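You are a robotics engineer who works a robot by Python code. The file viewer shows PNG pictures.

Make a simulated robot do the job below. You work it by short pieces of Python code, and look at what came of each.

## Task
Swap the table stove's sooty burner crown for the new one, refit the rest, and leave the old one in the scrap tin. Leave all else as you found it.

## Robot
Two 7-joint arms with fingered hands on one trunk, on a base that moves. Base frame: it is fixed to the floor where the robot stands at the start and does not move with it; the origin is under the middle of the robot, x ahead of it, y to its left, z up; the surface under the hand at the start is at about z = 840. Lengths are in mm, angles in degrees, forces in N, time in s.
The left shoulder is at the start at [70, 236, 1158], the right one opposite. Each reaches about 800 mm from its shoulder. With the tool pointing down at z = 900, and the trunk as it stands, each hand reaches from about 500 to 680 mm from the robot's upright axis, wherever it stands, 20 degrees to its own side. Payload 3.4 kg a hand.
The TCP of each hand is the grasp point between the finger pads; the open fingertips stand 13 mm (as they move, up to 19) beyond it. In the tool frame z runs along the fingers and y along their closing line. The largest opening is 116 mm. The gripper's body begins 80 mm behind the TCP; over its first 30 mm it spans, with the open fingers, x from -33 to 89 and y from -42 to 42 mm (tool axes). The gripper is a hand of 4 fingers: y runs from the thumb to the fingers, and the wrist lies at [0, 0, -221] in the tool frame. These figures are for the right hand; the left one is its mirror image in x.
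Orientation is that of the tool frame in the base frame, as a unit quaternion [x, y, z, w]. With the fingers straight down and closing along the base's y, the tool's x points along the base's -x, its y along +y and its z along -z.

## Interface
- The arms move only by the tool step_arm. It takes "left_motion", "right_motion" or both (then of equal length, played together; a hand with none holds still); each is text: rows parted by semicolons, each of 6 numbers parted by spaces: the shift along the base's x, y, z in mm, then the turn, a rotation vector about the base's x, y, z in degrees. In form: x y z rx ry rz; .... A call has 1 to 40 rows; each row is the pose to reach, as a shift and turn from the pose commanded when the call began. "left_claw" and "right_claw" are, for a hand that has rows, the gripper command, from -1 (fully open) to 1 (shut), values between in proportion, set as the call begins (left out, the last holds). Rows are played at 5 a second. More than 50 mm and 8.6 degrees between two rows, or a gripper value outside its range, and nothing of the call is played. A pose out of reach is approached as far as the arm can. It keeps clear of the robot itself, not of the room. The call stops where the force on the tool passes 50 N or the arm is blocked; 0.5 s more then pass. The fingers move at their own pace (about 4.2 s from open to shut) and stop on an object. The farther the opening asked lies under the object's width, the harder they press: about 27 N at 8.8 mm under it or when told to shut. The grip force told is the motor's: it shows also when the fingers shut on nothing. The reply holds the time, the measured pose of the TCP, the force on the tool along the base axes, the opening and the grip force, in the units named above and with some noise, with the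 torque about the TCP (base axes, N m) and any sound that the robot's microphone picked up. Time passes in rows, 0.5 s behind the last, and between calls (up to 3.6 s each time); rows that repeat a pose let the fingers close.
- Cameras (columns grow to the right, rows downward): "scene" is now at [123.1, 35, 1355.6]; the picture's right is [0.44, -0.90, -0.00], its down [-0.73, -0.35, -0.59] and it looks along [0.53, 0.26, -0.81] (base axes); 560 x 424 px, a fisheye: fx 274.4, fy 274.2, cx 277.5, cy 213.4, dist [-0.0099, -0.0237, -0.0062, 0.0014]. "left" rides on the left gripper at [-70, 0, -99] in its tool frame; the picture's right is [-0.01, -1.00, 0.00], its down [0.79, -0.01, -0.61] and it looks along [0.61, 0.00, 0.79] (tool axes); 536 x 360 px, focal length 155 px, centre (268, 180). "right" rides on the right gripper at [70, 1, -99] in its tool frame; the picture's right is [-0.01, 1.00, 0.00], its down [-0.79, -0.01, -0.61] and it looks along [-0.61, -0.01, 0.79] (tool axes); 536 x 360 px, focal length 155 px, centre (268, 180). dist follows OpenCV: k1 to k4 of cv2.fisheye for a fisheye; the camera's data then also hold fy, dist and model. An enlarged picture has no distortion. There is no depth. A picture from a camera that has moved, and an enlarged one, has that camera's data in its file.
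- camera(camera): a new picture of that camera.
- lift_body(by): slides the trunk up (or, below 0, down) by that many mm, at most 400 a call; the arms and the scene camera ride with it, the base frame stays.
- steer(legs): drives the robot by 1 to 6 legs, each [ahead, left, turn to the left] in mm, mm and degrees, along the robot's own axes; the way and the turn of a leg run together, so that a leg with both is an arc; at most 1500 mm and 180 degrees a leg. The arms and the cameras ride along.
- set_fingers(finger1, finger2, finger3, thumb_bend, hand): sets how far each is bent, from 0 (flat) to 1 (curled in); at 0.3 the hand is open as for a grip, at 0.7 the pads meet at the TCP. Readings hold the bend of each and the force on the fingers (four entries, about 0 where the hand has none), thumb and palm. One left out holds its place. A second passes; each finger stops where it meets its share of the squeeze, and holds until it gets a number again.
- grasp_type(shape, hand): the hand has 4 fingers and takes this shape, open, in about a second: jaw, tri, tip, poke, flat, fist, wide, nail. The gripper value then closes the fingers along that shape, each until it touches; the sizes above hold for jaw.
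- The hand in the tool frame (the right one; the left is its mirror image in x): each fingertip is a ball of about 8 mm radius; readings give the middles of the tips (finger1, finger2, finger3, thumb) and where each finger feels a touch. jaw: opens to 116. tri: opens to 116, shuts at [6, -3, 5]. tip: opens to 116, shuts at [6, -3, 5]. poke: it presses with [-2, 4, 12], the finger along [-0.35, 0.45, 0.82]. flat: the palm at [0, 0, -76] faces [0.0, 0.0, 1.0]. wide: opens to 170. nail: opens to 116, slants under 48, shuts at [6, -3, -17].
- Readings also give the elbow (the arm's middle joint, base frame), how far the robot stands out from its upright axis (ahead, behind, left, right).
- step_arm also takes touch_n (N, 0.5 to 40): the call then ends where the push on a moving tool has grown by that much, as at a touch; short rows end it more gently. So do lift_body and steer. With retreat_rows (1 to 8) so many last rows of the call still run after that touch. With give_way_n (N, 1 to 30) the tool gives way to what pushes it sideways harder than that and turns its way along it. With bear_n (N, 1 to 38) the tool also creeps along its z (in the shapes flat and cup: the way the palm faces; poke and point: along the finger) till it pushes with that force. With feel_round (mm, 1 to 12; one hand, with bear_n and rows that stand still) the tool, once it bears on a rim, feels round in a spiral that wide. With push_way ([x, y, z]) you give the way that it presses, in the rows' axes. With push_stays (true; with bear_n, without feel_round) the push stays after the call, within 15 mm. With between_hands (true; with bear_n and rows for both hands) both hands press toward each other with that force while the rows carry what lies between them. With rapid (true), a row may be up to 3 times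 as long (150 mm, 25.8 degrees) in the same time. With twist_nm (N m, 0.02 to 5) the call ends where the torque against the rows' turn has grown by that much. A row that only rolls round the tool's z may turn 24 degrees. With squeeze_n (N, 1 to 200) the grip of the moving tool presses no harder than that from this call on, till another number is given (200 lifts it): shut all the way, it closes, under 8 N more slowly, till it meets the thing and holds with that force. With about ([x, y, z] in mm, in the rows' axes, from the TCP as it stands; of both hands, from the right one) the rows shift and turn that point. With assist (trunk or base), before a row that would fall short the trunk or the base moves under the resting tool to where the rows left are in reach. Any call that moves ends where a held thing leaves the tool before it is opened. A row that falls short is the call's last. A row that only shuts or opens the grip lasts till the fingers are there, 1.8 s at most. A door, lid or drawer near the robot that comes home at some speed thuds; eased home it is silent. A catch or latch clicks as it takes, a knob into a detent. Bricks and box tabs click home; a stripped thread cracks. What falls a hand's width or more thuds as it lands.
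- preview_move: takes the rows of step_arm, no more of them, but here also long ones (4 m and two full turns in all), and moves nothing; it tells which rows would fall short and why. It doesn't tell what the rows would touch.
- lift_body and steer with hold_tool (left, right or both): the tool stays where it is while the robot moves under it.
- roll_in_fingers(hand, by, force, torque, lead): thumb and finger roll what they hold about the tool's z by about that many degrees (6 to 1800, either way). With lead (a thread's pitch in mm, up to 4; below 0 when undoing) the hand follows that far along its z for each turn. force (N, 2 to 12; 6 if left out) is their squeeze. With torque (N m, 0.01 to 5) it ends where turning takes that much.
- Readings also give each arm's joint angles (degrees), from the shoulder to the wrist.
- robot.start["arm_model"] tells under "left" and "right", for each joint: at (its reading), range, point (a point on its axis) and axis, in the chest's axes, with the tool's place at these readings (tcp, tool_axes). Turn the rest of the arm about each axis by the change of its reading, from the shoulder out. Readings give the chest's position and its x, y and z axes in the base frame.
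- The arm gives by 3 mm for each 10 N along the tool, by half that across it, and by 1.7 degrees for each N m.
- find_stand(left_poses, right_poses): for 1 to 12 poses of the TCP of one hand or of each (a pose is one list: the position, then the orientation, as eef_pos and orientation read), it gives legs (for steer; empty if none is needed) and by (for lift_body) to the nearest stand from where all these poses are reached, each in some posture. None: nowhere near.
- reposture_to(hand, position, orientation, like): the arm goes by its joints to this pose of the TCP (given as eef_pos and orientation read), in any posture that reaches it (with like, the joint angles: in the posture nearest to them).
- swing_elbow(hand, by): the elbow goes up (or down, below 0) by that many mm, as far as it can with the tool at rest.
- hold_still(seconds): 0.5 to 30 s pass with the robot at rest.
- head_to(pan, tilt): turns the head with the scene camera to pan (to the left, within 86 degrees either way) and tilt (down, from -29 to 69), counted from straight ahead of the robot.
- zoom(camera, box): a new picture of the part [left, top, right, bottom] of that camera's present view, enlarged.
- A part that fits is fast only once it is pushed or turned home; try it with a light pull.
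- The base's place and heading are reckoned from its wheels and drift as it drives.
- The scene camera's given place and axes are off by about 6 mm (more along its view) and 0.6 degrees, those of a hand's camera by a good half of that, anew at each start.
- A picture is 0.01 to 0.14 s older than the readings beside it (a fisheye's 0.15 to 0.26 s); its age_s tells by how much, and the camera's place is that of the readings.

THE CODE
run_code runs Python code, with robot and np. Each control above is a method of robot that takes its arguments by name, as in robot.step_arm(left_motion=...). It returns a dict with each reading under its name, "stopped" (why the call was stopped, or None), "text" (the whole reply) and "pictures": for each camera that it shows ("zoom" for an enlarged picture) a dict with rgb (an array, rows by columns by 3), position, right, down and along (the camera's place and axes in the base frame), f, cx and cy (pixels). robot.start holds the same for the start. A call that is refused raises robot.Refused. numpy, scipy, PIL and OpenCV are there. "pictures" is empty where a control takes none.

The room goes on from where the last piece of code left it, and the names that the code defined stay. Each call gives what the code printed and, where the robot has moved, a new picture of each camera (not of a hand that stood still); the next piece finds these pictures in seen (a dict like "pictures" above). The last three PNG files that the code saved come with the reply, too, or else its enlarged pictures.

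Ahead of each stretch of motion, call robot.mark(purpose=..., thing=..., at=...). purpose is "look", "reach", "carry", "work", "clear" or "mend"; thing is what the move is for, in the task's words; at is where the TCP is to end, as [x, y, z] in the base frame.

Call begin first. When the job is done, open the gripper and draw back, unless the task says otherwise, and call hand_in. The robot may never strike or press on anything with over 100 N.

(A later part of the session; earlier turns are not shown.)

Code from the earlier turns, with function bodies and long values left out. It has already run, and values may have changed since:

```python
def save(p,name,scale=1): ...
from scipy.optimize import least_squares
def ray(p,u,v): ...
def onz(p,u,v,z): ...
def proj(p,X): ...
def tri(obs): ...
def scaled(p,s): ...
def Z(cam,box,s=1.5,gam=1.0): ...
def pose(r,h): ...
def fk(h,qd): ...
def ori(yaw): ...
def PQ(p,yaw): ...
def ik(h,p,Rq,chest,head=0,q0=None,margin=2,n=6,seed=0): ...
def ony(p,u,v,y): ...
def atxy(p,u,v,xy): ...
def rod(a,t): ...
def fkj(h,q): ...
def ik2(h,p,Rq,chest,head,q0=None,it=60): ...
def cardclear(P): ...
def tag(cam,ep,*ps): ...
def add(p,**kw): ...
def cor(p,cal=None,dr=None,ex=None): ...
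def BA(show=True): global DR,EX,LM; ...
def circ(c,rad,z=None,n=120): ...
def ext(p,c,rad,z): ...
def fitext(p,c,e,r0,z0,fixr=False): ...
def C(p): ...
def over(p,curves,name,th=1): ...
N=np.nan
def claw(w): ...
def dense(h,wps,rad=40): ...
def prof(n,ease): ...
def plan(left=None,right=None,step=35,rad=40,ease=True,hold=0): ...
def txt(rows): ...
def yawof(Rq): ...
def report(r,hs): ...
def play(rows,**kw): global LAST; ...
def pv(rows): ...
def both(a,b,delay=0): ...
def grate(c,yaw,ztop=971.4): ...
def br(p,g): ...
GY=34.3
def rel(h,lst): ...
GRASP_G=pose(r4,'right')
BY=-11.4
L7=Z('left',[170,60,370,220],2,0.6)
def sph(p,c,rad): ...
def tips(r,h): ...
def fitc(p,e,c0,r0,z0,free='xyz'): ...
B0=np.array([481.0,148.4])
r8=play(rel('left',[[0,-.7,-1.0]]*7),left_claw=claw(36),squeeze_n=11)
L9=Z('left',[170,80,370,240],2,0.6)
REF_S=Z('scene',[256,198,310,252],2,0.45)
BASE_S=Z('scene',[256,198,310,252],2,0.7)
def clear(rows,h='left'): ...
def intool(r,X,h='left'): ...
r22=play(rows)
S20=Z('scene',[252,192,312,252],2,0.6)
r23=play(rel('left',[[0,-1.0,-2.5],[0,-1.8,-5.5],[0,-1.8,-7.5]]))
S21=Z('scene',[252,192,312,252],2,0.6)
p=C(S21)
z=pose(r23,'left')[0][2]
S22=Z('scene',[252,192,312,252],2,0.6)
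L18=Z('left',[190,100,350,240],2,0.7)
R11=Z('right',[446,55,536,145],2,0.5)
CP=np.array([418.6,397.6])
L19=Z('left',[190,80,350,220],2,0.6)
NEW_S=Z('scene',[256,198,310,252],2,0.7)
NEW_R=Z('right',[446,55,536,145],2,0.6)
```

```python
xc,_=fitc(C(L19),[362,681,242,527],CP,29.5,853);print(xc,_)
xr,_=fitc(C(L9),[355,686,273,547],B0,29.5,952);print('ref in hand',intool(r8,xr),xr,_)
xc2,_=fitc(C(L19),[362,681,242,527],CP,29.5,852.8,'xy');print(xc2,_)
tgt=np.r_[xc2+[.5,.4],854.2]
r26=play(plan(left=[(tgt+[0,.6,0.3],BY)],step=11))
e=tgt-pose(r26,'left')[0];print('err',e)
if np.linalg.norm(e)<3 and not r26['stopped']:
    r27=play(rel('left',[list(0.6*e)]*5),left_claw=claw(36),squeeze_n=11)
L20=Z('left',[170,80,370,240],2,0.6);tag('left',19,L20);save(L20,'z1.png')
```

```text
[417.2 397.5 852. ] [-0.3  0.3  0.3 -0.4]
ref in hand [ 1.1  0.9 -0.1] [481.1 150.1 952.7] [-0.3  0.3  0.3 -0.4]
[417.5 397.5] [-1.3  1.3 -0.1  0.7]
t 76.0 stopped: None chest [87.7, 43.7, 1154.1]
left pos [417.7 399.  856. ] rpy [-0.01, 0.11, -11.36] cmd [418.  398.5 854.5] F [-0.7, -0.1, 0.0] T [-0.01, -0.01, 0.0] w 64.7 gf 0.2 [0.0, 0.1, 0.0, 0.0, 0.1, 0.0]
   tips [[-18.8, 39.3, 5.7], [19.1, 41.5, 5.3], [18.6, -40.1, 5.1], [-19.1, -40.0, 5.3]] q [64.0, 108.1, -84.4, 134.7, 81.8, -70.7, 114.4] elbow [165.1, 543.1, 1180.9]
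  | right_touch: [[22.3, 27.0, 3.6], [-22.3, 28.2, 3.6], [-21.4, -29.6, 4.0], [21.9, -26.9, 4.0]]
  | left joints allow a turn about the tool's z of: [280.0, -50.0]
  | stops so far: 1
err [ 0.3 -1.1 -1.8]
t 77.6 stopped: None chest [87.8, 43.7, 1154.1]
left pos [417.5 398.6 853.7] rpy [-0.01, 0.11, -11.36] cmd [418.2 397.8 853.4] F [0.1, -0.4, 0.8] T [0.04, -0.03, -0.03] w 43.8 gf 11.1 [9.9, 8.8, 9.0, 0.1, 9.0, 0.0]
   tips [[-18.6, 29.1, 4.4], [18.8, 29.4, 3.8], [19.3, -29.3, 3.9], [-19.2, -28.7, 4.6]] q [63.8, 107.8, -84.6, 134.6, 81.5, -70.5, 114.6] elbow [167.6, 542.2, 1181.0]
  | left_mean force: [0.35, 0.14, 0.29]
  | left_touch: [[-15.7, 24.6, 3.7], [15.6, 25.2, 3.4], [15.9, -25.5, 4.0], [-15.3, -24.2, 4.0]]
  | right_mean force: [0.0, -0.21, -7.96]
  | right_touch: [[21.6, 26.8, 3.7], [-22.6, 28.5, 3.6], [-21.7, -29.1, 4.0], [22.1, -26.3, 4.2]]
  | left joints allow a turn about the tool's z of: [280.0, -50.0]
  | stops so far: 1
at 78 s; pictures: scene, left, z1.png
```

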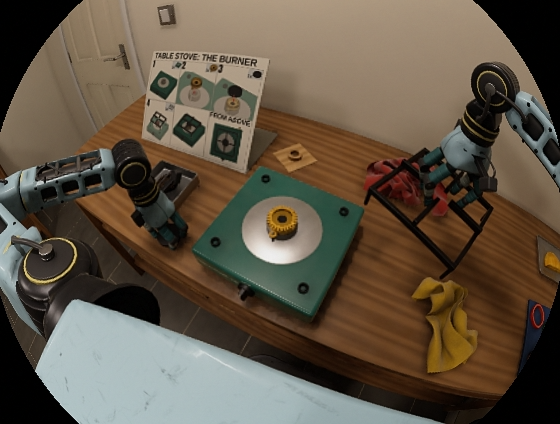

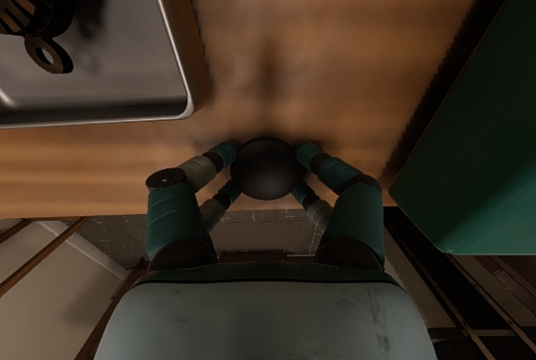

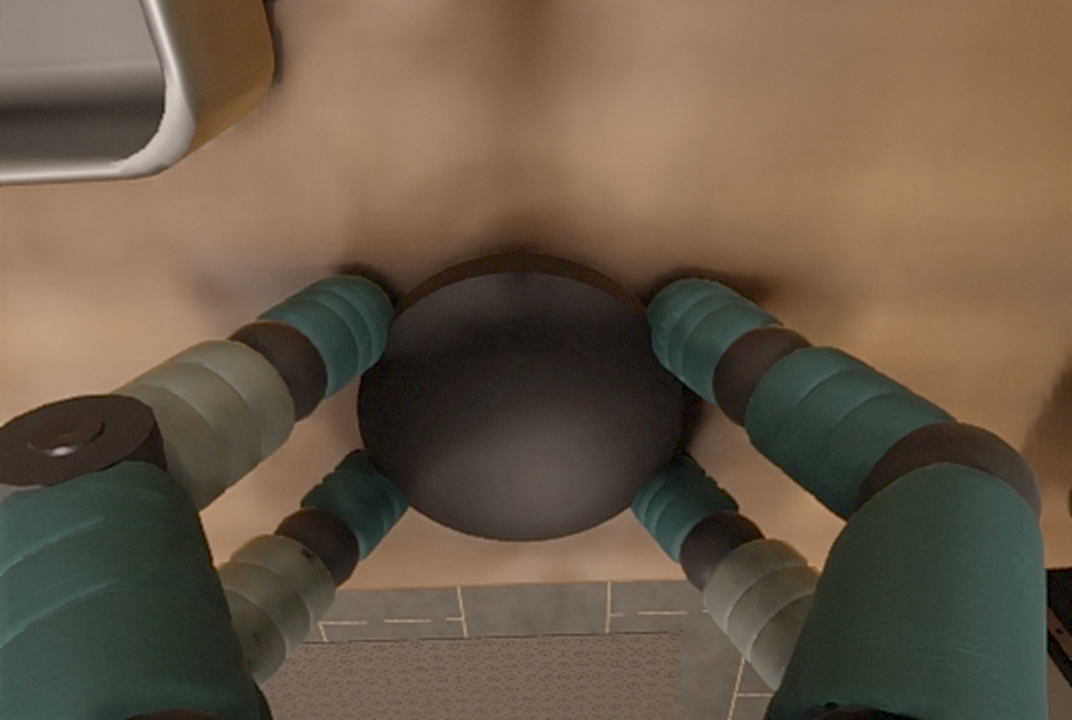

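```python
robot.mark(purpose='carry',thing='burner cap',at=[481,148,953])
r28=play(plan(left=[([418.2,397.8,985],BY),([481.6,149,995],BY),([481.8,149.2,964],BY)],step=32,rad=[60,25]))
S23=Z('scene',[252,192,312,252],2,0.6);tag('scene',20,S23);save(S23,'z2.png')
L21=Z('left',[170,80,370,240],2,0.6);tag('left',20,L21);save(L21,'z1.png')
```

```text
t 81.5 stopped: None chest [87.3, 43.4, 1153.6]
left pos [482.3 149.4 966.3] rpy [-0.01, 0.11, -11.36] cmd [481.8 149.2 964. ] F [1.0, 0.3, -1.2] T [-0.01, 0.0, 0.03] w 43.7 gf 11.0 [9.6, 8.8, 9.1, 0.0, 8.8, 0.1]
   tips [[-18.6, 29.1, 4.4], [18.6, 29.2, 3.9], [18.6, -30.0, 4.5], [-19.2, -28.7, 4.6]] q [81.5, 51.1, -74.1, 124.7, 90.6, -100.6, 158.9] elbow [398.9, 440.1, 1130.7]
  | left_touch: [[-15.9, 25.1, 4.5], [16.2, 25.0, 3.7], [16.3, -25.5, 4.0], [-15.7, -23.8, 3.6]]
  | right_touch: [[21.7, 27.4, 4.0], [-22.8, 28.5, 4.7], [-21.9, -28.8, 4.6], [22.3, -26.9, 3.8]]
  | left joints allow a turn about the tool's z of: [330.0, -10.0]
  | stops so far: 1
at 81 s; pictures: scene, left, z2.png, z1.png
```

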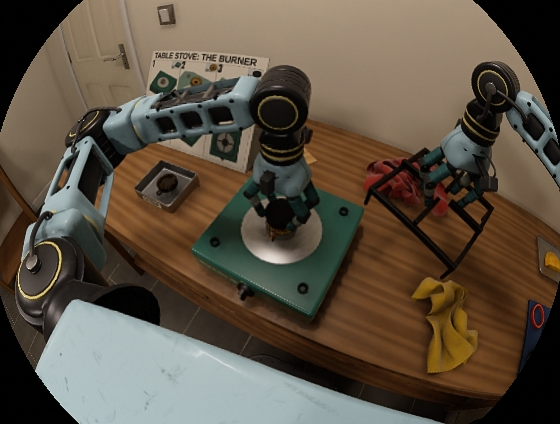

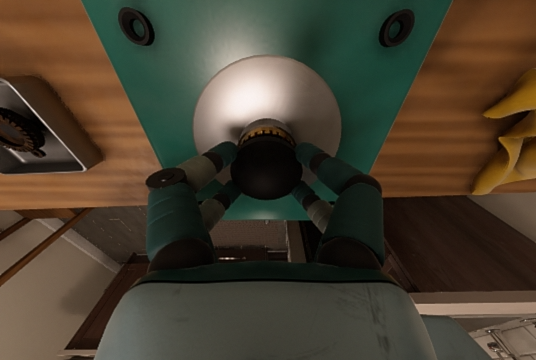

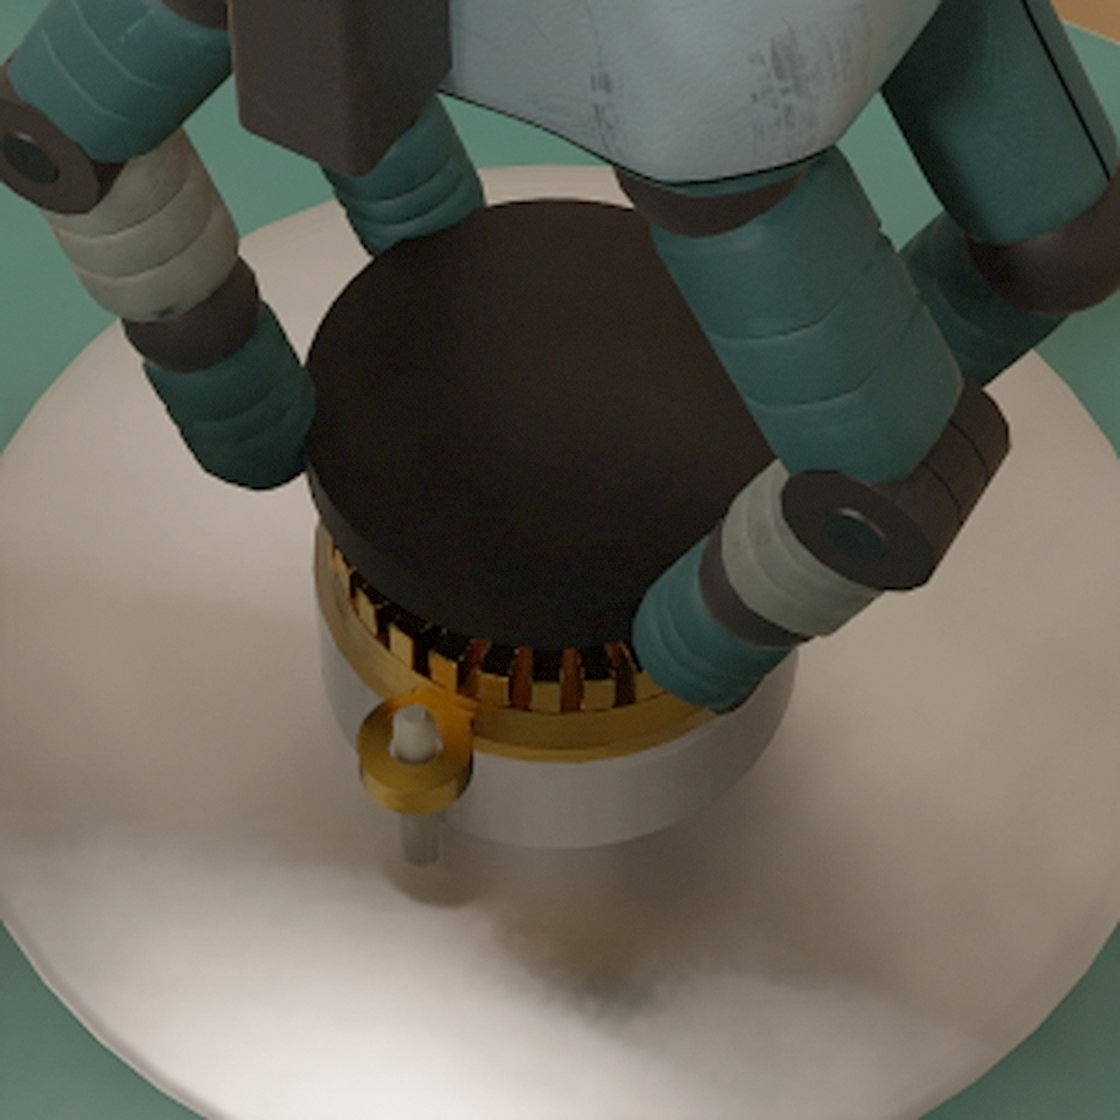

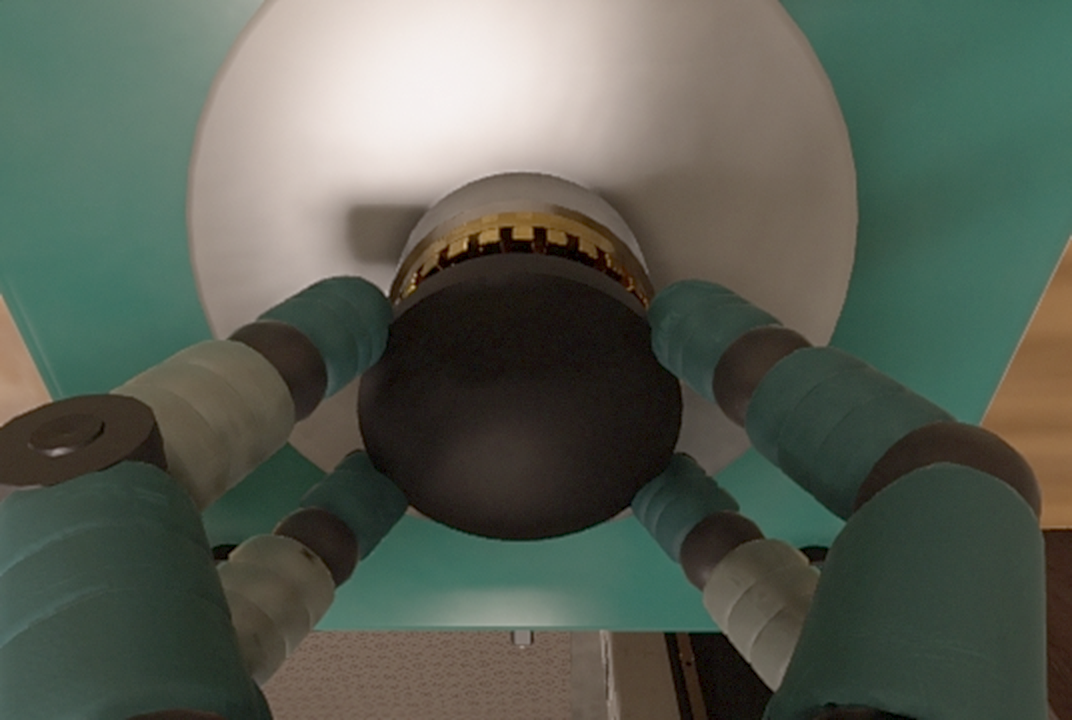

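```python
def burner(p,l,r_,top):
    s=least_squares(lambda x:np.r_[ext(p,x[:2],77.8,x[2])[:2]-[l,r_],ext(p,x[:2],30,x[2])[2]-top],[481,148,911.5]);return s.x
b1=burner(C(L21),187,857,172);c1,_=fitc(C(L21),[358,683,273,541],B0,29.5,964)
b0=burner(C(L9),162,879,191);b7=burner(C(L7),206,821,227);c7,_=fitc(C(L7),[375,651,N,534],B0,29.5,952)
print('now',c1-b1,'gripped ref',xr-b0,'untouched ref',c7-b7)
print(fitc(C(S23),[304,N,198,N],B0,29.5,964.7,'xy'),fitc(C(S23),[314,N,N,763],B0,30,929,'xy'))
d=((c7-b7)-(c1-b1));print(d)
```

```text
now [-0.7  0.3 51.5] gripped ref [ 0.4 -0.  41.2] untouched ref [-0.3  0.1 40.9]
(array([479.4, 147.4]), array([-0.,  0.])) (array([482.1, 148.3]), array([-0.,  0.]))
[  0.4  -0.2 -10.5]
at 81 s; pictures: none, as the robot has not moved
```

```python
robot.mark(purpose='work',thing='burner cap',at=[482,149,954])
r29=play(rel('left',[[.6,-.1,-z] for z in (2.5,5,7,9,10.5,12,13.5,15)]),touch_n=5)
S24=Z('scene',[252,192,312,252],2,0.6);tag('scene',20,S24);save(S24,'z2.png')
L22=Z('left',[170,80,370,240],2,0.6);tag('left',21,L22);save(L22,'z1.png')
R12=Z('right',[446,55,536,145],2,0.5);tag('right',21,R12);save(R12,'z3.png')
```

```text
t 83.6 stopped: stopped in row 8 (left hand): the force on the tool changed by as much as was asked; the commanded pose now lies on the row's line, as far along as the tool got chest [87.1, 43.3, 1153.5]
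left pos [482.9 149.1 954.8] rpy [-0.01, 0.11, -11.36] cmd [482.9 149.1 954.8] F [-0.5, -1.5, 0.0] T [-0.03, -0.02, 0.01] w 43.8 gf 10.9 [10.0, 8.9, 9.6, 0.0, 9.4, 0.1]
   tips [[-18.6, 29.1, 4.4], [18.6, 29.2, 3.9], [18.6, -30.0, 4.5], [-19.2, -28.7, 4.6]] q [80.2, 51.4, -74.8, 124.7, 89.1, -99.5, 158.4] elbow [394.7, 439.0, 1128.1]
  | left_touch: [[-15.5, 24.6, 3.8], [16.4, 24.5, 3.6], [15.2, -24.8, 3.6], [-15.9, -24.1, 4.3]]
  | right_touch: [[21.7, 26.6, 3.7], [-21.3, 27.6, 4.4], [-21.9, -29.2, 3.9], [21.5, -27.9, 4.3]]
  | left joints allow a turn about the tool's z of: [330.0, -10.0]
  | stops so far: 1
  | stopped in row 8 (left hand): the force on the tool changed by as much as was asked; the commanded pose now lies on the row's line, as far along as the tool got
at 84 s; pictures: scene, left, z2.png, z1.png, z3.png
```

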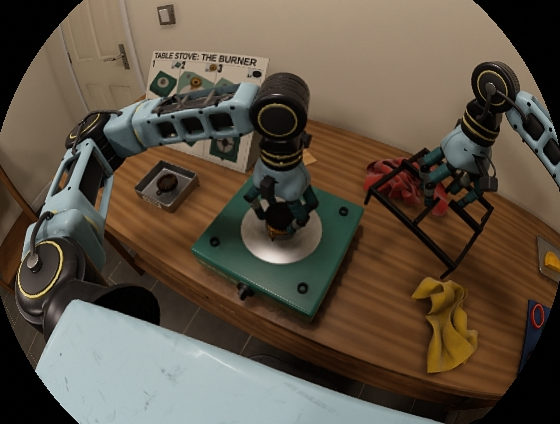

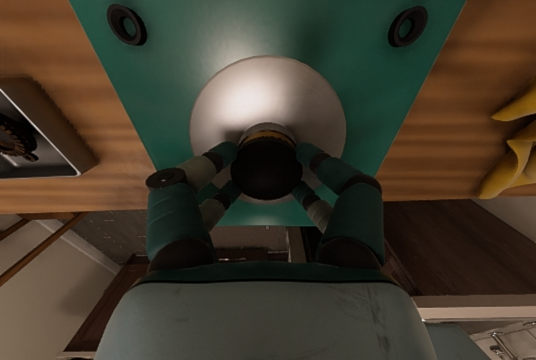

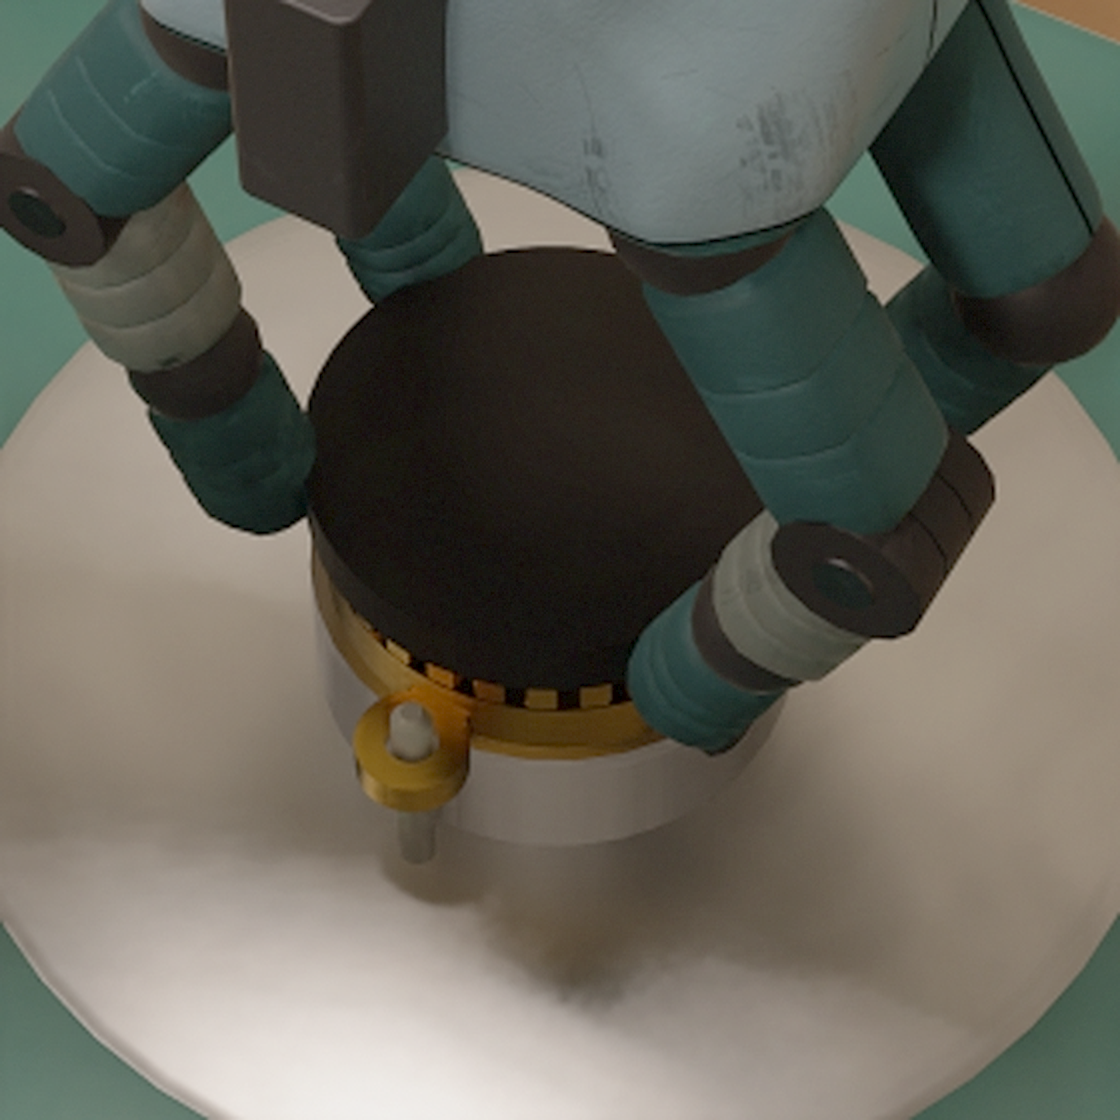

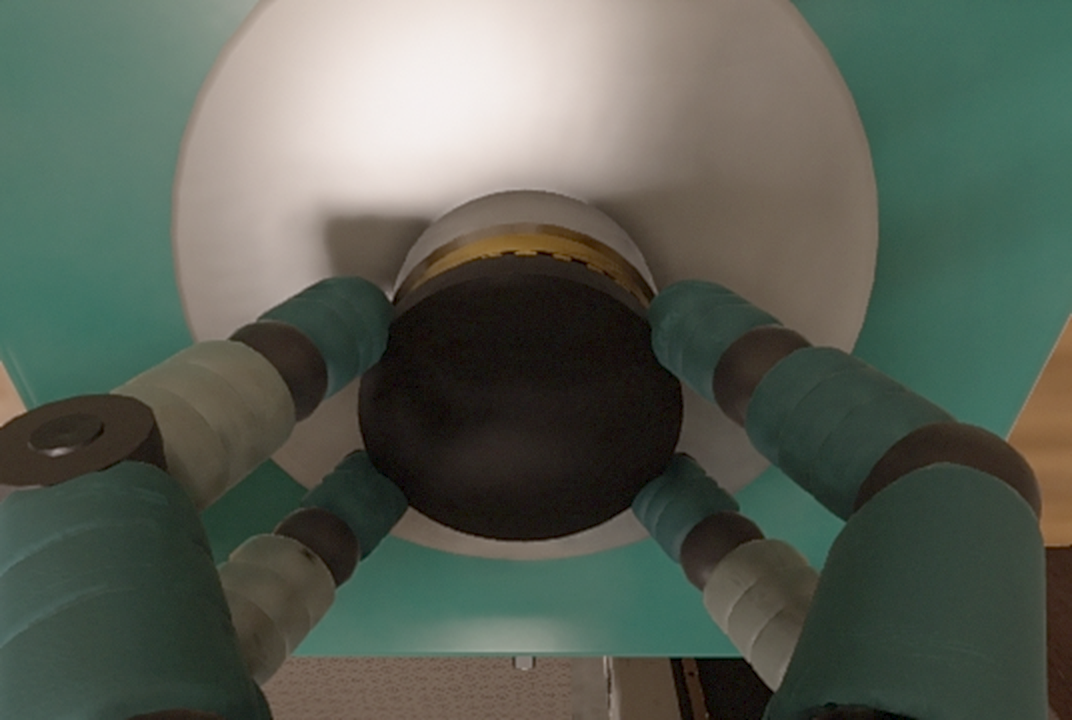

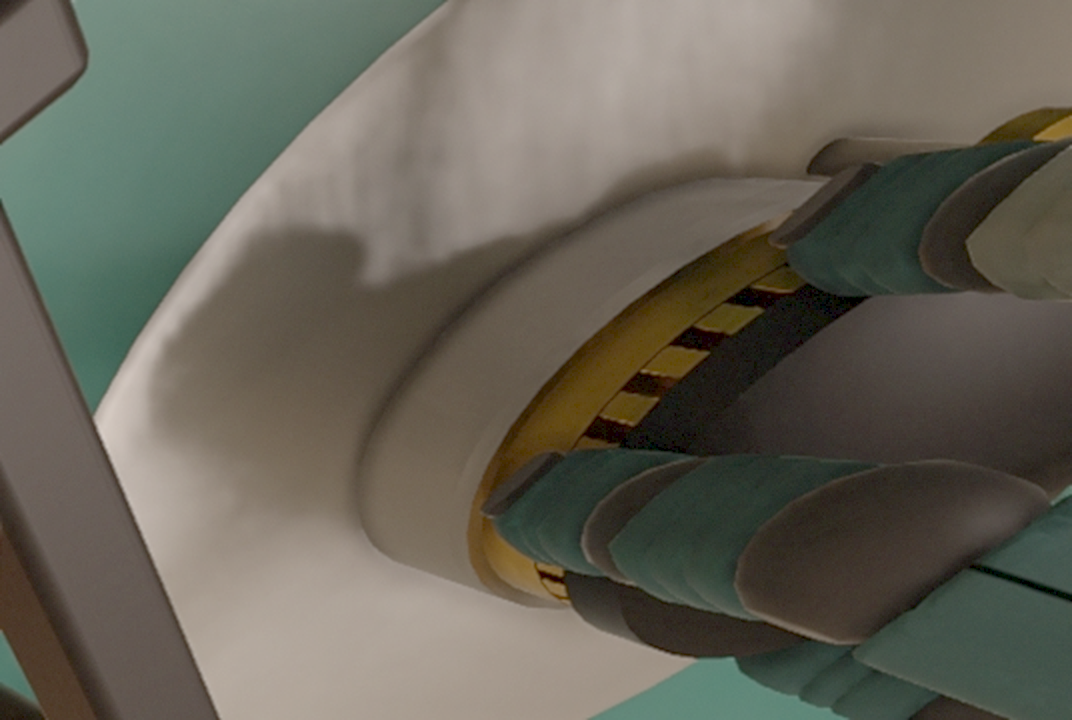

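```python
robot.mark(purpose='clear',thing='burner cap',at=[492,385,1060])
play(rel('left',[[0,0,0.2]]),left_claw=claw(68))
r30=play(plan(left=[([483,149,1020],BY),([492,385,1060],-12)],step=35,rad=35),left_claw=-1,squeeze_n=200)
S25=Z('scene',[256,194,310,248],2,0.5);tag('scene',22,S25);save(S25,'z1.png')
L23=Z('left',[360,30,536,170],2,0.55);tag('left',22,L23);save(L23,'z2.png')
R13=Z('right',[416,20,536,130],2,0.6);tag('right',22,R13);save(R13,'z3.png')
```

```text
t 85.2 stopped: None chest [87.1, 43.5, 1153.6]
left pos [481.7 148.1 954.6] rpy [-0.01, 0.11, -11.36] cmd [482.9 149.1 955. ] F [0.6, 0.8, 0.7] T [0.0, 0.02, -0.02] w 66.3 gf 0.1 [0.1, 0.1, 0.0, 0.0, 0.1, 0.0]
   tips [[-18.4, 42.0, 4.8], [18.4, 41.2, 4.8], [18.9, -41.9, 3.8], [-19.6, -41.9, 4.1]] q [80.1, 51.4, -74.9, 124.8, 88.9, -99.5, 158.6] elbow [400.0, 441.7, 1125.8]
  | right_touch: [[21.9, 26.6, 3.6], [-22.4, 27.7, 3.7], [-21.4, -29.4, 3.9], [22.0, -27.5, 4.0]]
  | left joints allow a turn about the tool's z of: [330.0, -10.0]
  | stops so far: 1
t 88.3 stopped: None chest [87.0, 44.6, 1153.6]
left pos [ 491.3  385.3 1060. ] rpy [0.01, -0.11, -11.82] cmd [ 492.  385. 1060.] F [0.5, -0.7, 0.0] T [0.01, 0.01, -0.03] w 114.7 gf 0.1 [0.0, 0.0, 0.1, 0.0, 0.1, 0.0]
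   tips [[-19.2, 65.8, 5.1], [18.7, 65.7, 4.5], [18.7, -66.5, 5.1], [-19.3, -65.7, 4.4]] q [87.8, 89.0, -63.5, 117.4, 101.5, -111.1, 116.1] elbow [249.1, 538.3, 1164.7]
  | right_touch: [[22.1, 27.5, 4.2], [-22.8, 28.5, 2.9], [-22.1, -29.4, 3.9], [21.6, -26.7, 4.1]]
  | left joints allow a turn about the tool's z of: [280.0, -50.0]
  | stops so far: 1
at 88 s; pictures: scene, left, z1.png, z2.png, z3.png
```

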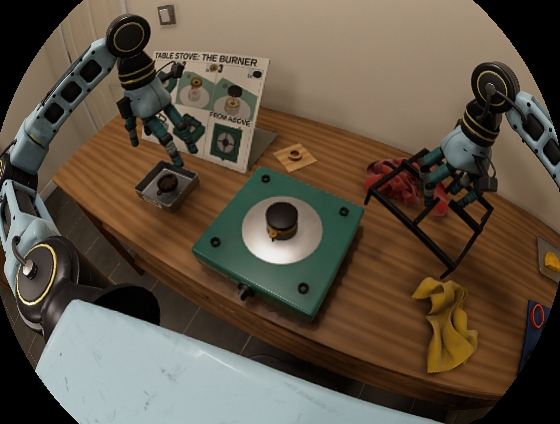

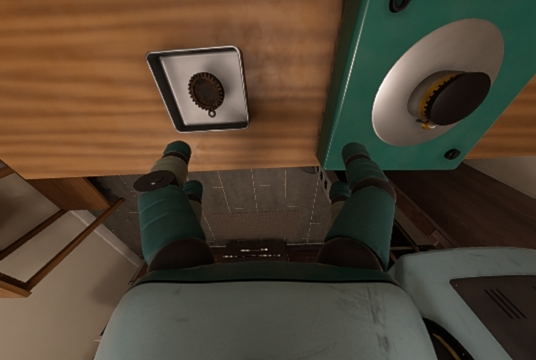

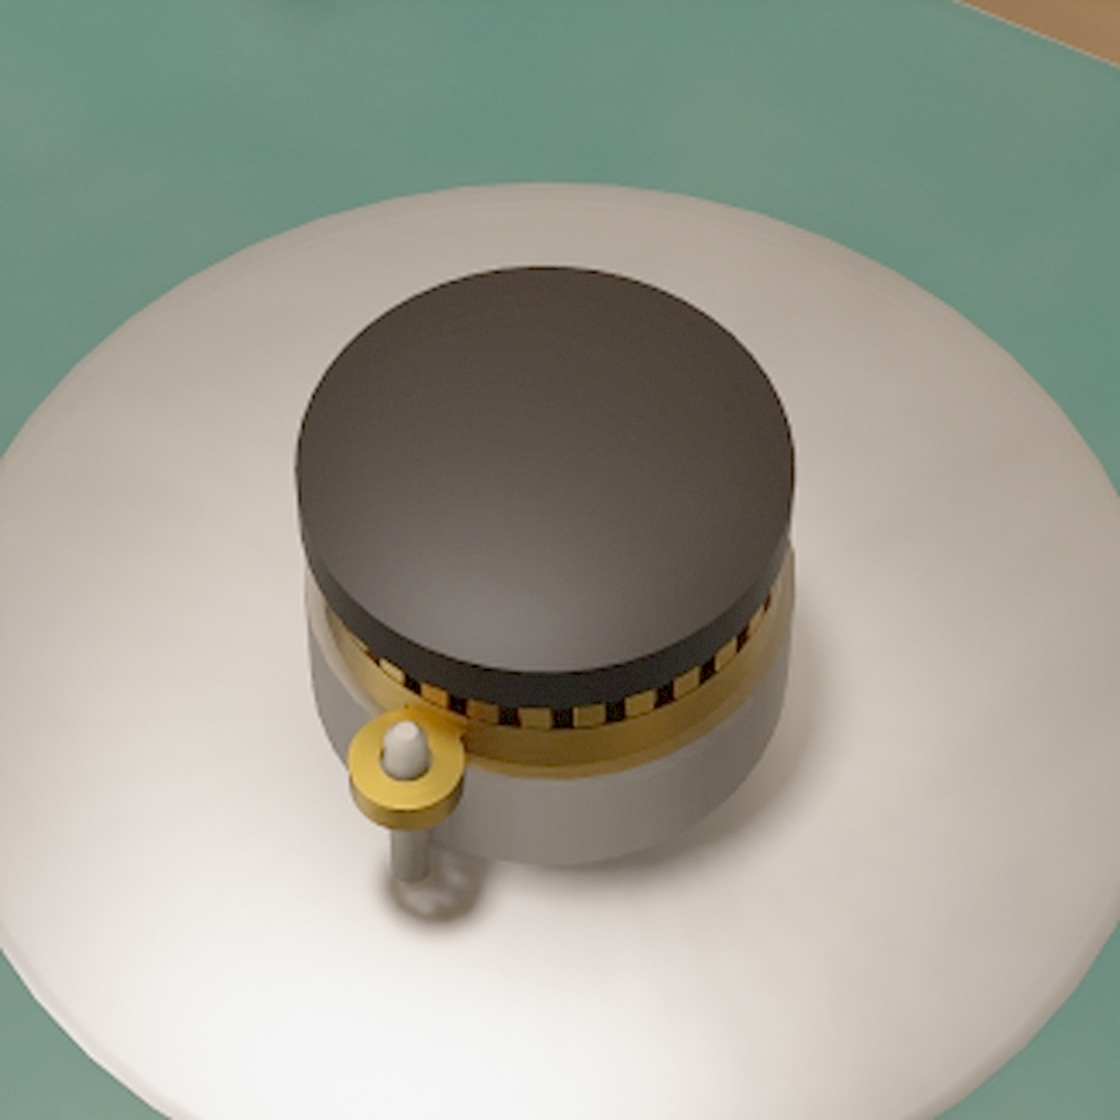

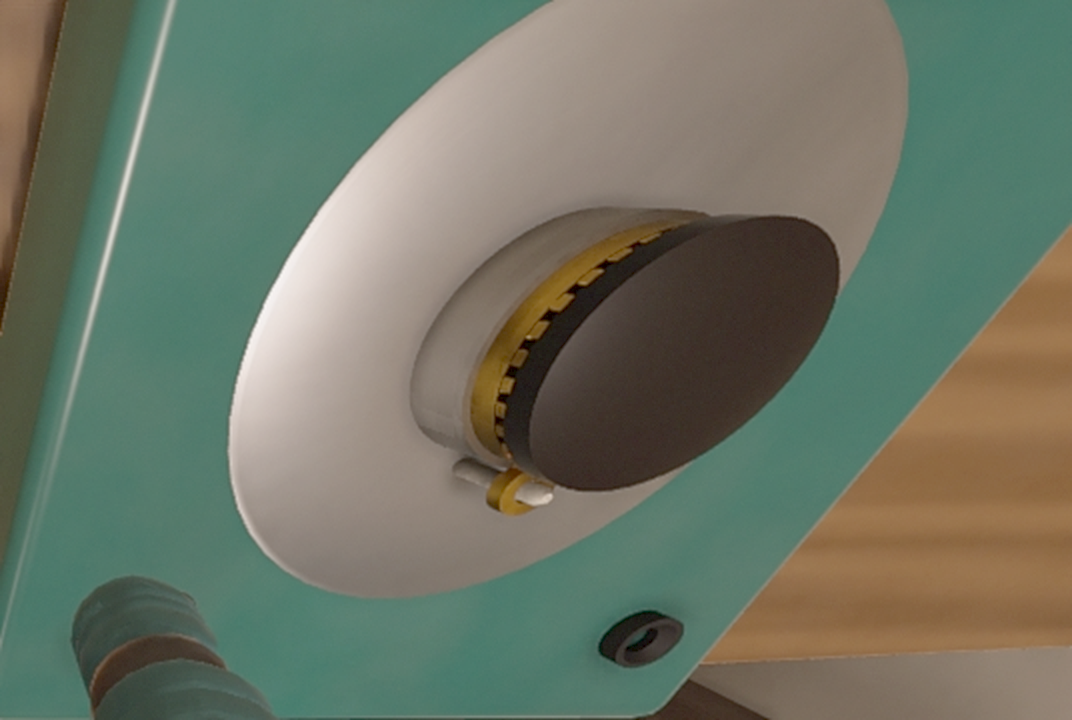

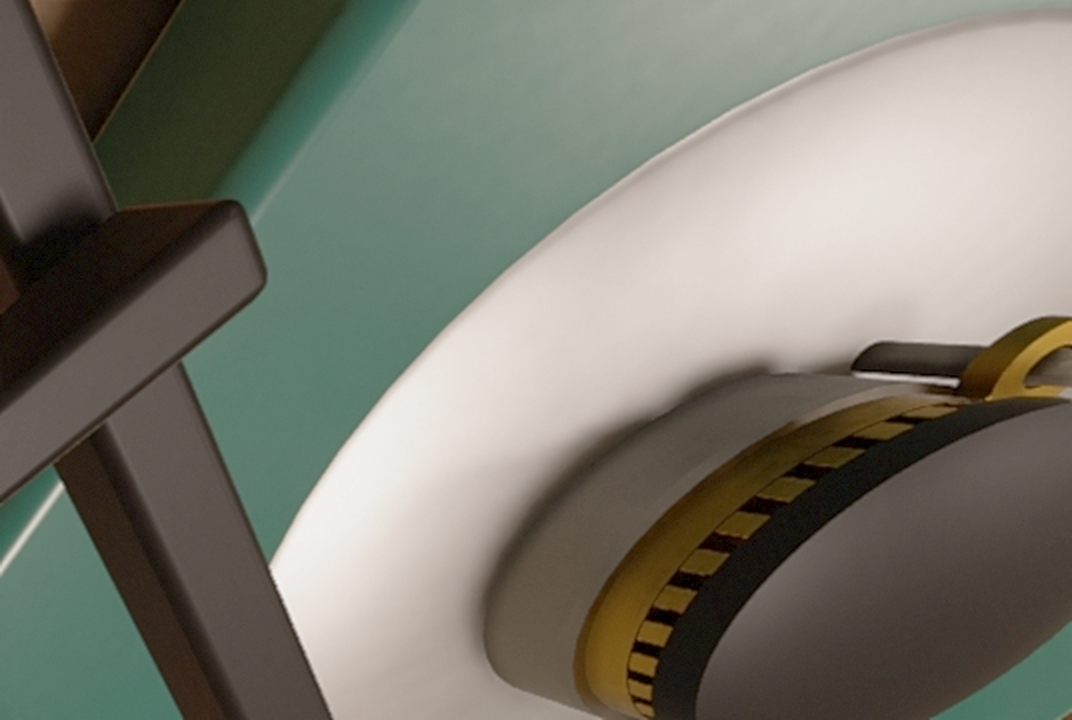

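```python
robot.mark(purpose='carry',thing='pan support',at=[482,148,967])
GP=np.array([483.3,149.2])
r31=play(plan(right=[([*GP,1038],GY),([*GP,980],GY)],step=28,rad=25))
R14=Z('right',[90,0,446,250],2,0.55);tag('right',23,R14);save(R14,'z1.png')
S26=Z('scene',[195,135,375,315],2,0.7);tag('scene',23,S26);save(S26,'z2.png')
print(GRASP_G[0],yawof(GRASP_G[1]))
```

```text
t 92.8 stopped: None chest [87.5, 44.8, 1154.0]
right pos [483.8 149.  980.3] rpy [0.14, 0.08, 34.55] cmd [483.3 149.2 980. ] F [-0.3, -0.6, -8.3] T [0.02, 0.0, 0.01] w 47.7 gf 14.7 [12.4, 13.6, 13.9, 0.1, 13.0, 0.1]
   tips [[19.2, 31.0, 4.5], [-18.4, 31.6, 4.1], [-19.4, -32.3, 4.3], [17.7, -31.6, 4.6]] q [102.0, -12.9, -92.8, 72.4, -77.2, 88.1, 133.0] elbow [384.4, -144.3, 1206.7]
  | right_touch: [[21.4, 27.2, 3.8], [-22.4, 26.9, 4.1], [-22.2, -28.9, 4.2], [21.4, -26.4, 3.5]]
  | right joints allow a turn about the tool's z of: [40.0, -300.0]
  | stops so far: 1
[482.8 147.7 966.9] [-0.1  0.  34.2]
at 93 s; pictures: scene, right, z1.png, z2.png
```

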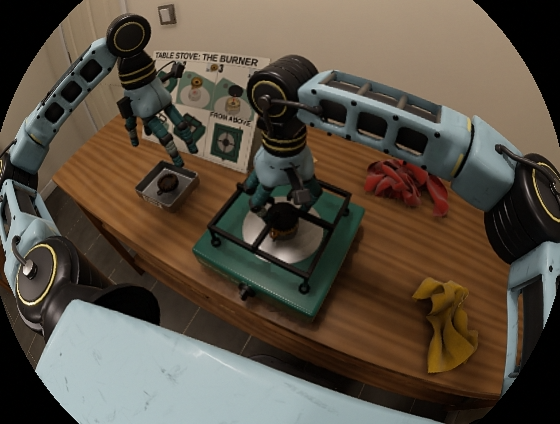

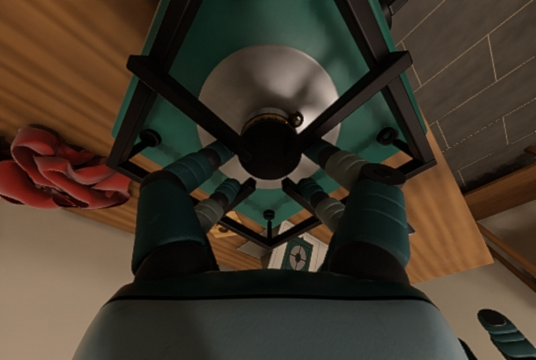

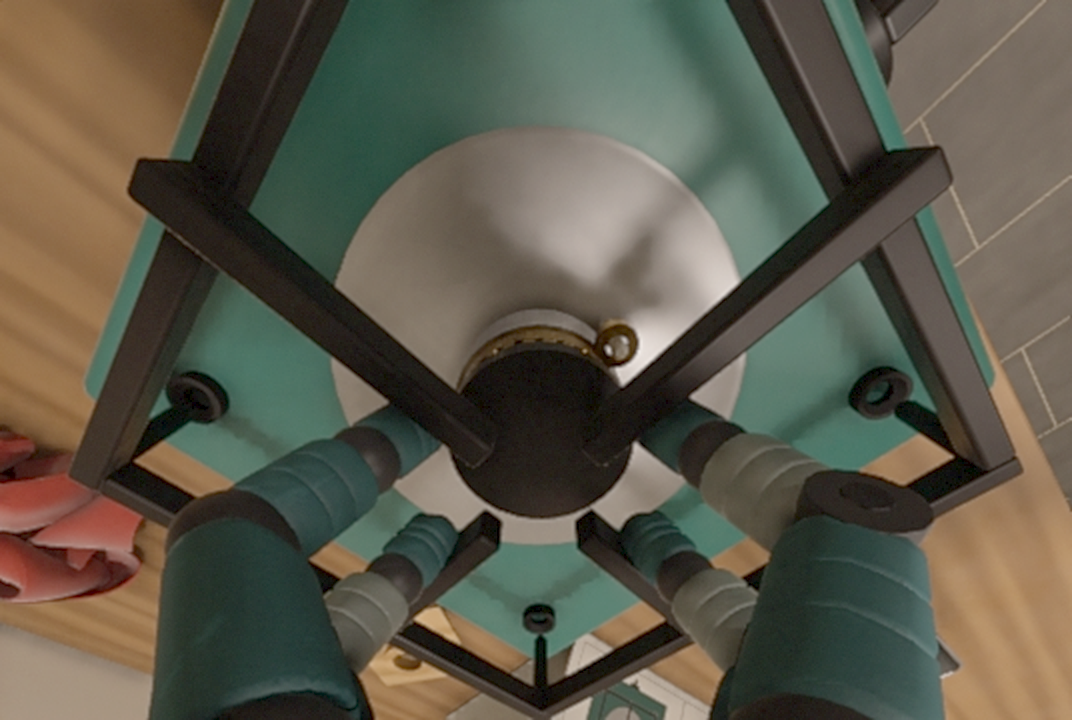

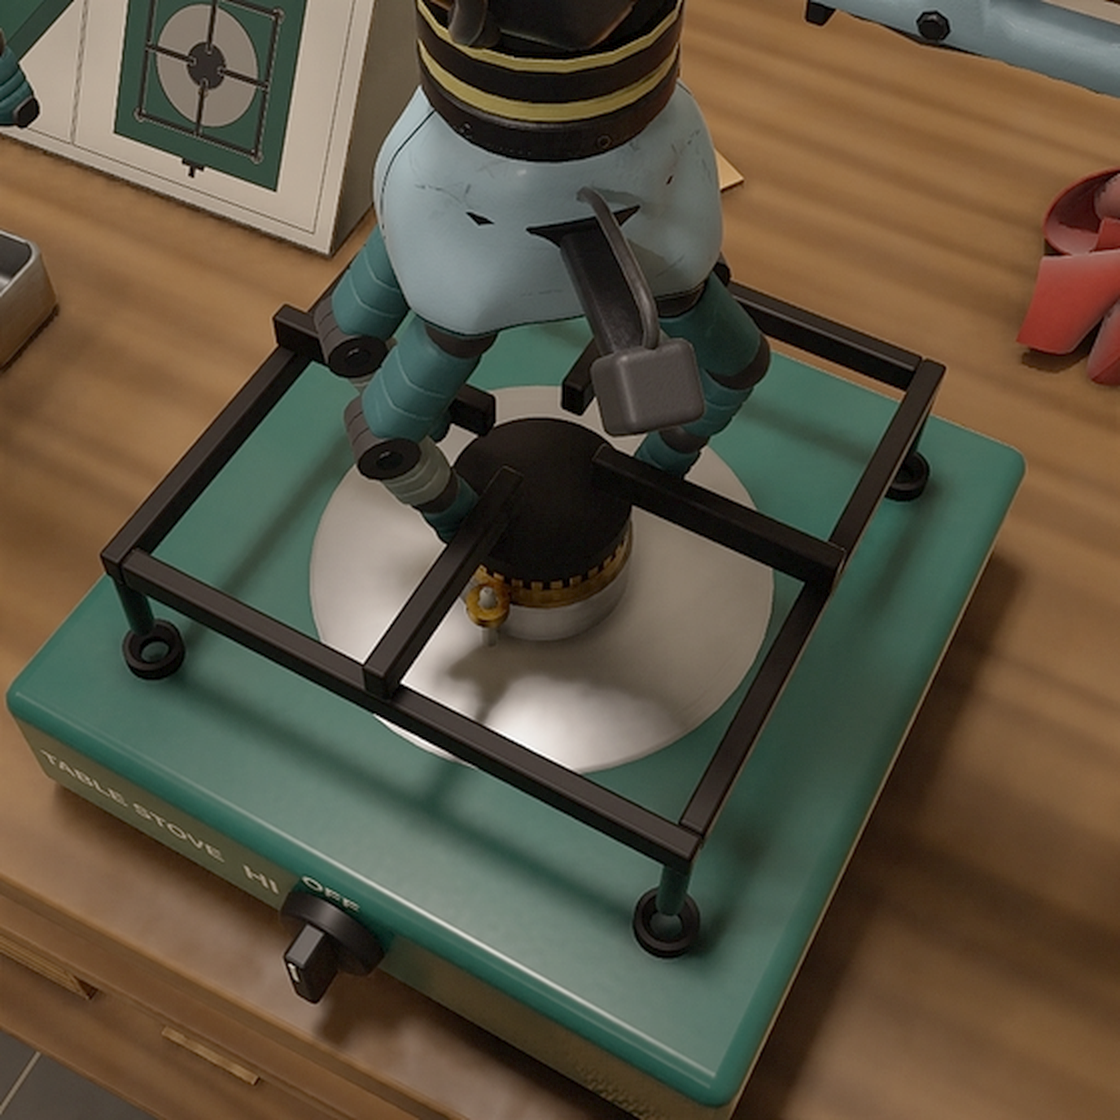

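```python
robot.mark(purpose='work',thing='pan support',at=[483,148,967])
r32=play(rel('right',[[-.7,-.8,-2,0,0,-.2]]+[[-1.0,-1.1,-z,0,0,-.3] for z in (4.5,7,9.5,11.5,13.5,15.5,17,18.5)]),touch_n=12)
R15=Z('right',[90,0,446,250],2,0.55);tag('right',24,R15);save(R15,'z1.png')
S27=Z('scene',[195,135,375,315],2,0.7);tag('scene',24,S27);save(S27,'z2.png')
```

```text
t 95.3 stopped: None chest [87.1, 47.1, 1153.5]
right pos [481.6 147.9 967. ] rpy [0.03, 0.11, 34.44] cmd [482.3 148.1 961.5] F [0.5, 2.7, -0.1] T [-0.13, -0.09, -0.11] w 47.4 gf 13.3 [13.6, 12.5, 13.6, 0.0, 12.2, 0.0]
   tips [[19.2, 31.0, 4.5], [-18.4, 31.6, 4.1], [-19.4, -32.3, 4.3], [17.7, -31.6, 4.6]] q [100.7, -12.7, -94.2, 73.1, -78.1, 86.7, 133.5] elbow [388.8, -145.6, 1199.1]
  | right_touch: [[21.7, 27.3, 3.1], [-22.2, 27.2, 4.0], [-21.5, -29.2, 3.1], [22.3, -26.4, 4.0]]
  | right joints allow a turn about the tool's z of: [40.0, -300.0]
  | stops so far: 1
at 95 s; pictures: scene, right, z1.png, z2.png
```

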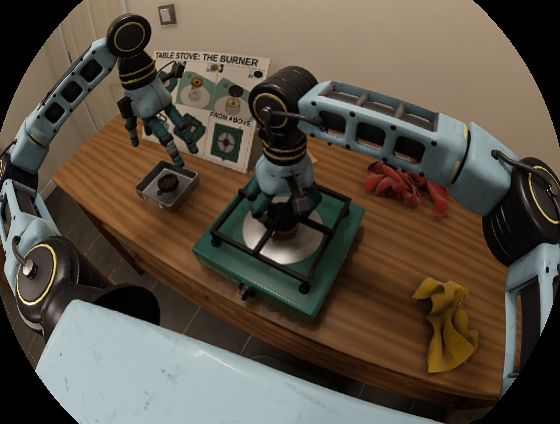

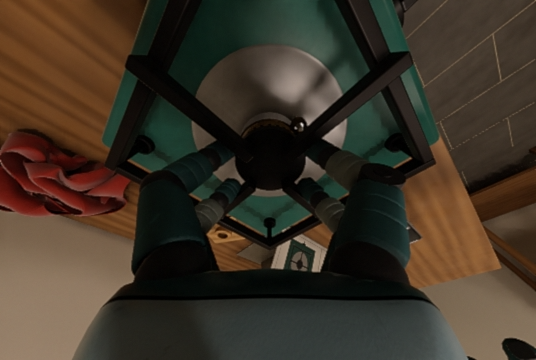

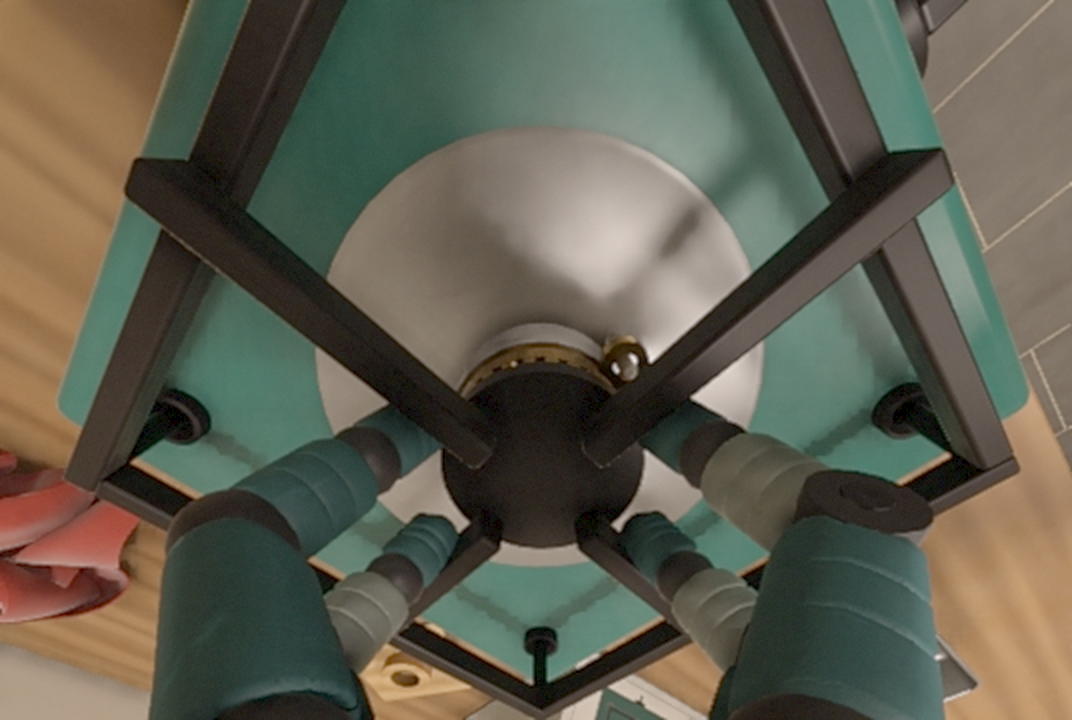

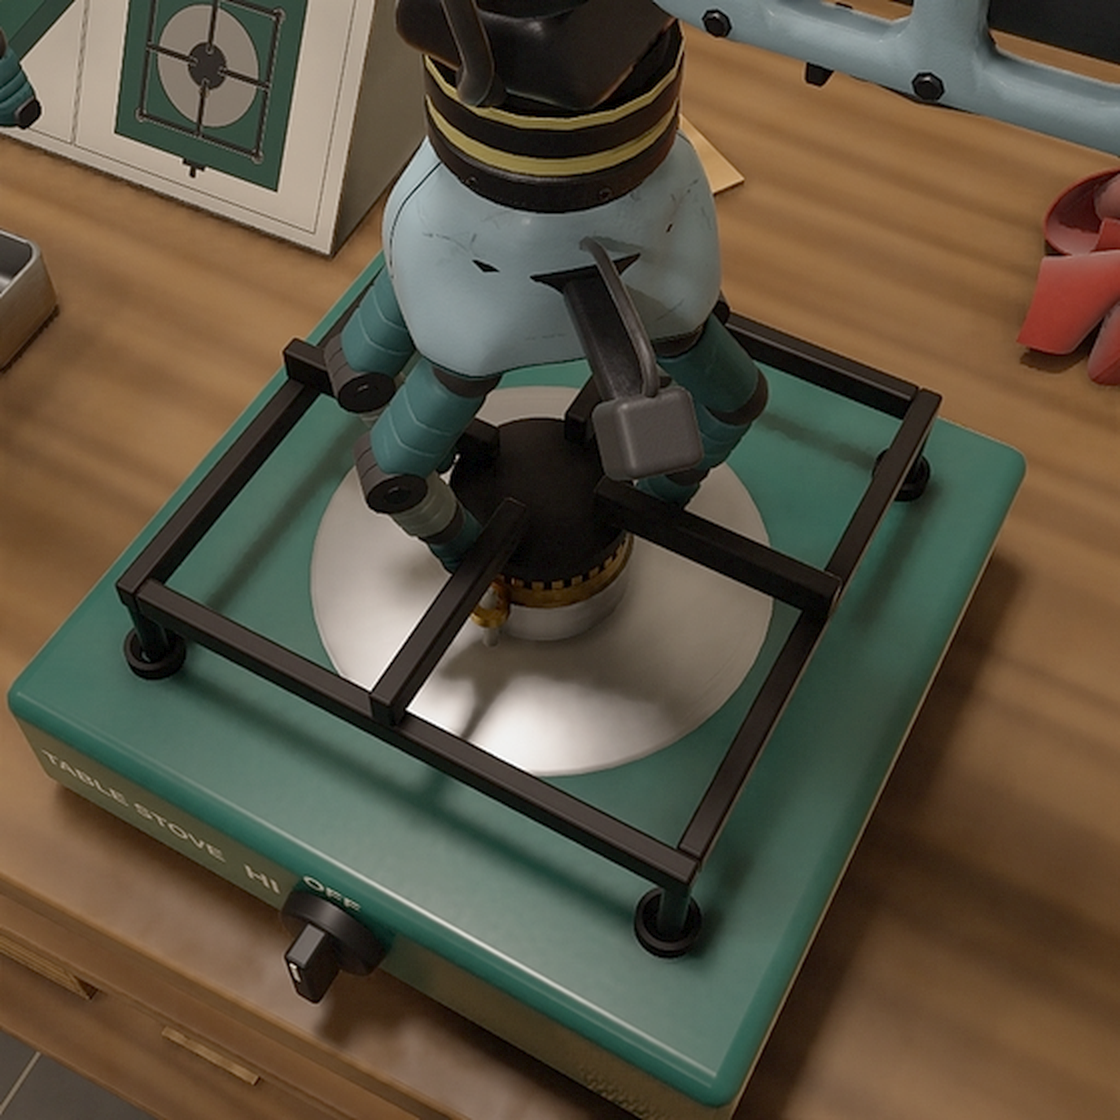

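```python
robot.mark(purpose='clear',thing='pan support',at=[560,-110,1100])
play(rel('right',[[0,0,2.0]]),right_claw=claw(74))
r33=play(plan(right=[([482.3,148.1,1050],GY),([560,-110,1100],10)],step=35,rad=40),right_claw=-1)
S28=Z('scene',[195,135,375,315],2,0.7);tag('scene',25,S28);save(S28,'z1.png')
S29=Z('scene',[128,150,208,225],2,0.7);save(S29,'z2.png')
L24=Z('left',[300,0,536,180],2,0.6);tag('left',25,L24);save(L24,'z3.png')
```

```text
t 96.7 stopped: None chest [85.8, 46.0, 1154.1]
right pos [480.7 148.  965.5] rpy [0.14, 0.08, 34.55] cmd [482.3 148.1 963.5] F [0.2, 0.3, 0.0] T [0.0, 0.04, 0.02] w 73.4 gf 0.1 [0.1, 0.0, 0.0, 0.0, 0.0, 0.1]
   tips [[19.0, 45.9, 5.4], [-18.8, 45.5, 4.4], [-19.0, -45.6, 5.3], [18.9, -44.7, 3.8]] q [100.6, -12.7, -94.3, 73.3, -78.1, 86.6, 133.4] elbow [388.8, -145.6, 1199.1]
  | right joints allow a turn about the tool's z of: [40.0, -300.0]
  | stops so far: 1
t 99.8 stopped: None chest [85.7, 44.3, 1153.2]
right pos [ 559.3 -110.3 1101.8] rpy [0.11, -0.01, 10.44] cmd [ 560. -110. 1100.] F [0.3, 0.2, 0.2] T [-0.01, 0.01, -0.03] w 115.6 gf 0.1 [0.0, 0.1, 0.0, 0.1, 0.1, 0.0]
   tips [[19.5, 65.7, 4.2], [-18.9, 65.2, 3.5], [-18.3, -65.6, 6.0], [18.9, -65.6, 5.1]] q [110.8, 25.8, -88.2, 82.0, -72.6, 103.0, 130.8] elbow [351.8, -324.4, 1247.6]
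  | right joints allow a turn about the tool's z of: [40.0, -300.0]
  | stops so far: 1
at 100 s; pictures: scene, right, z1.png, z2.png, z3.png
```

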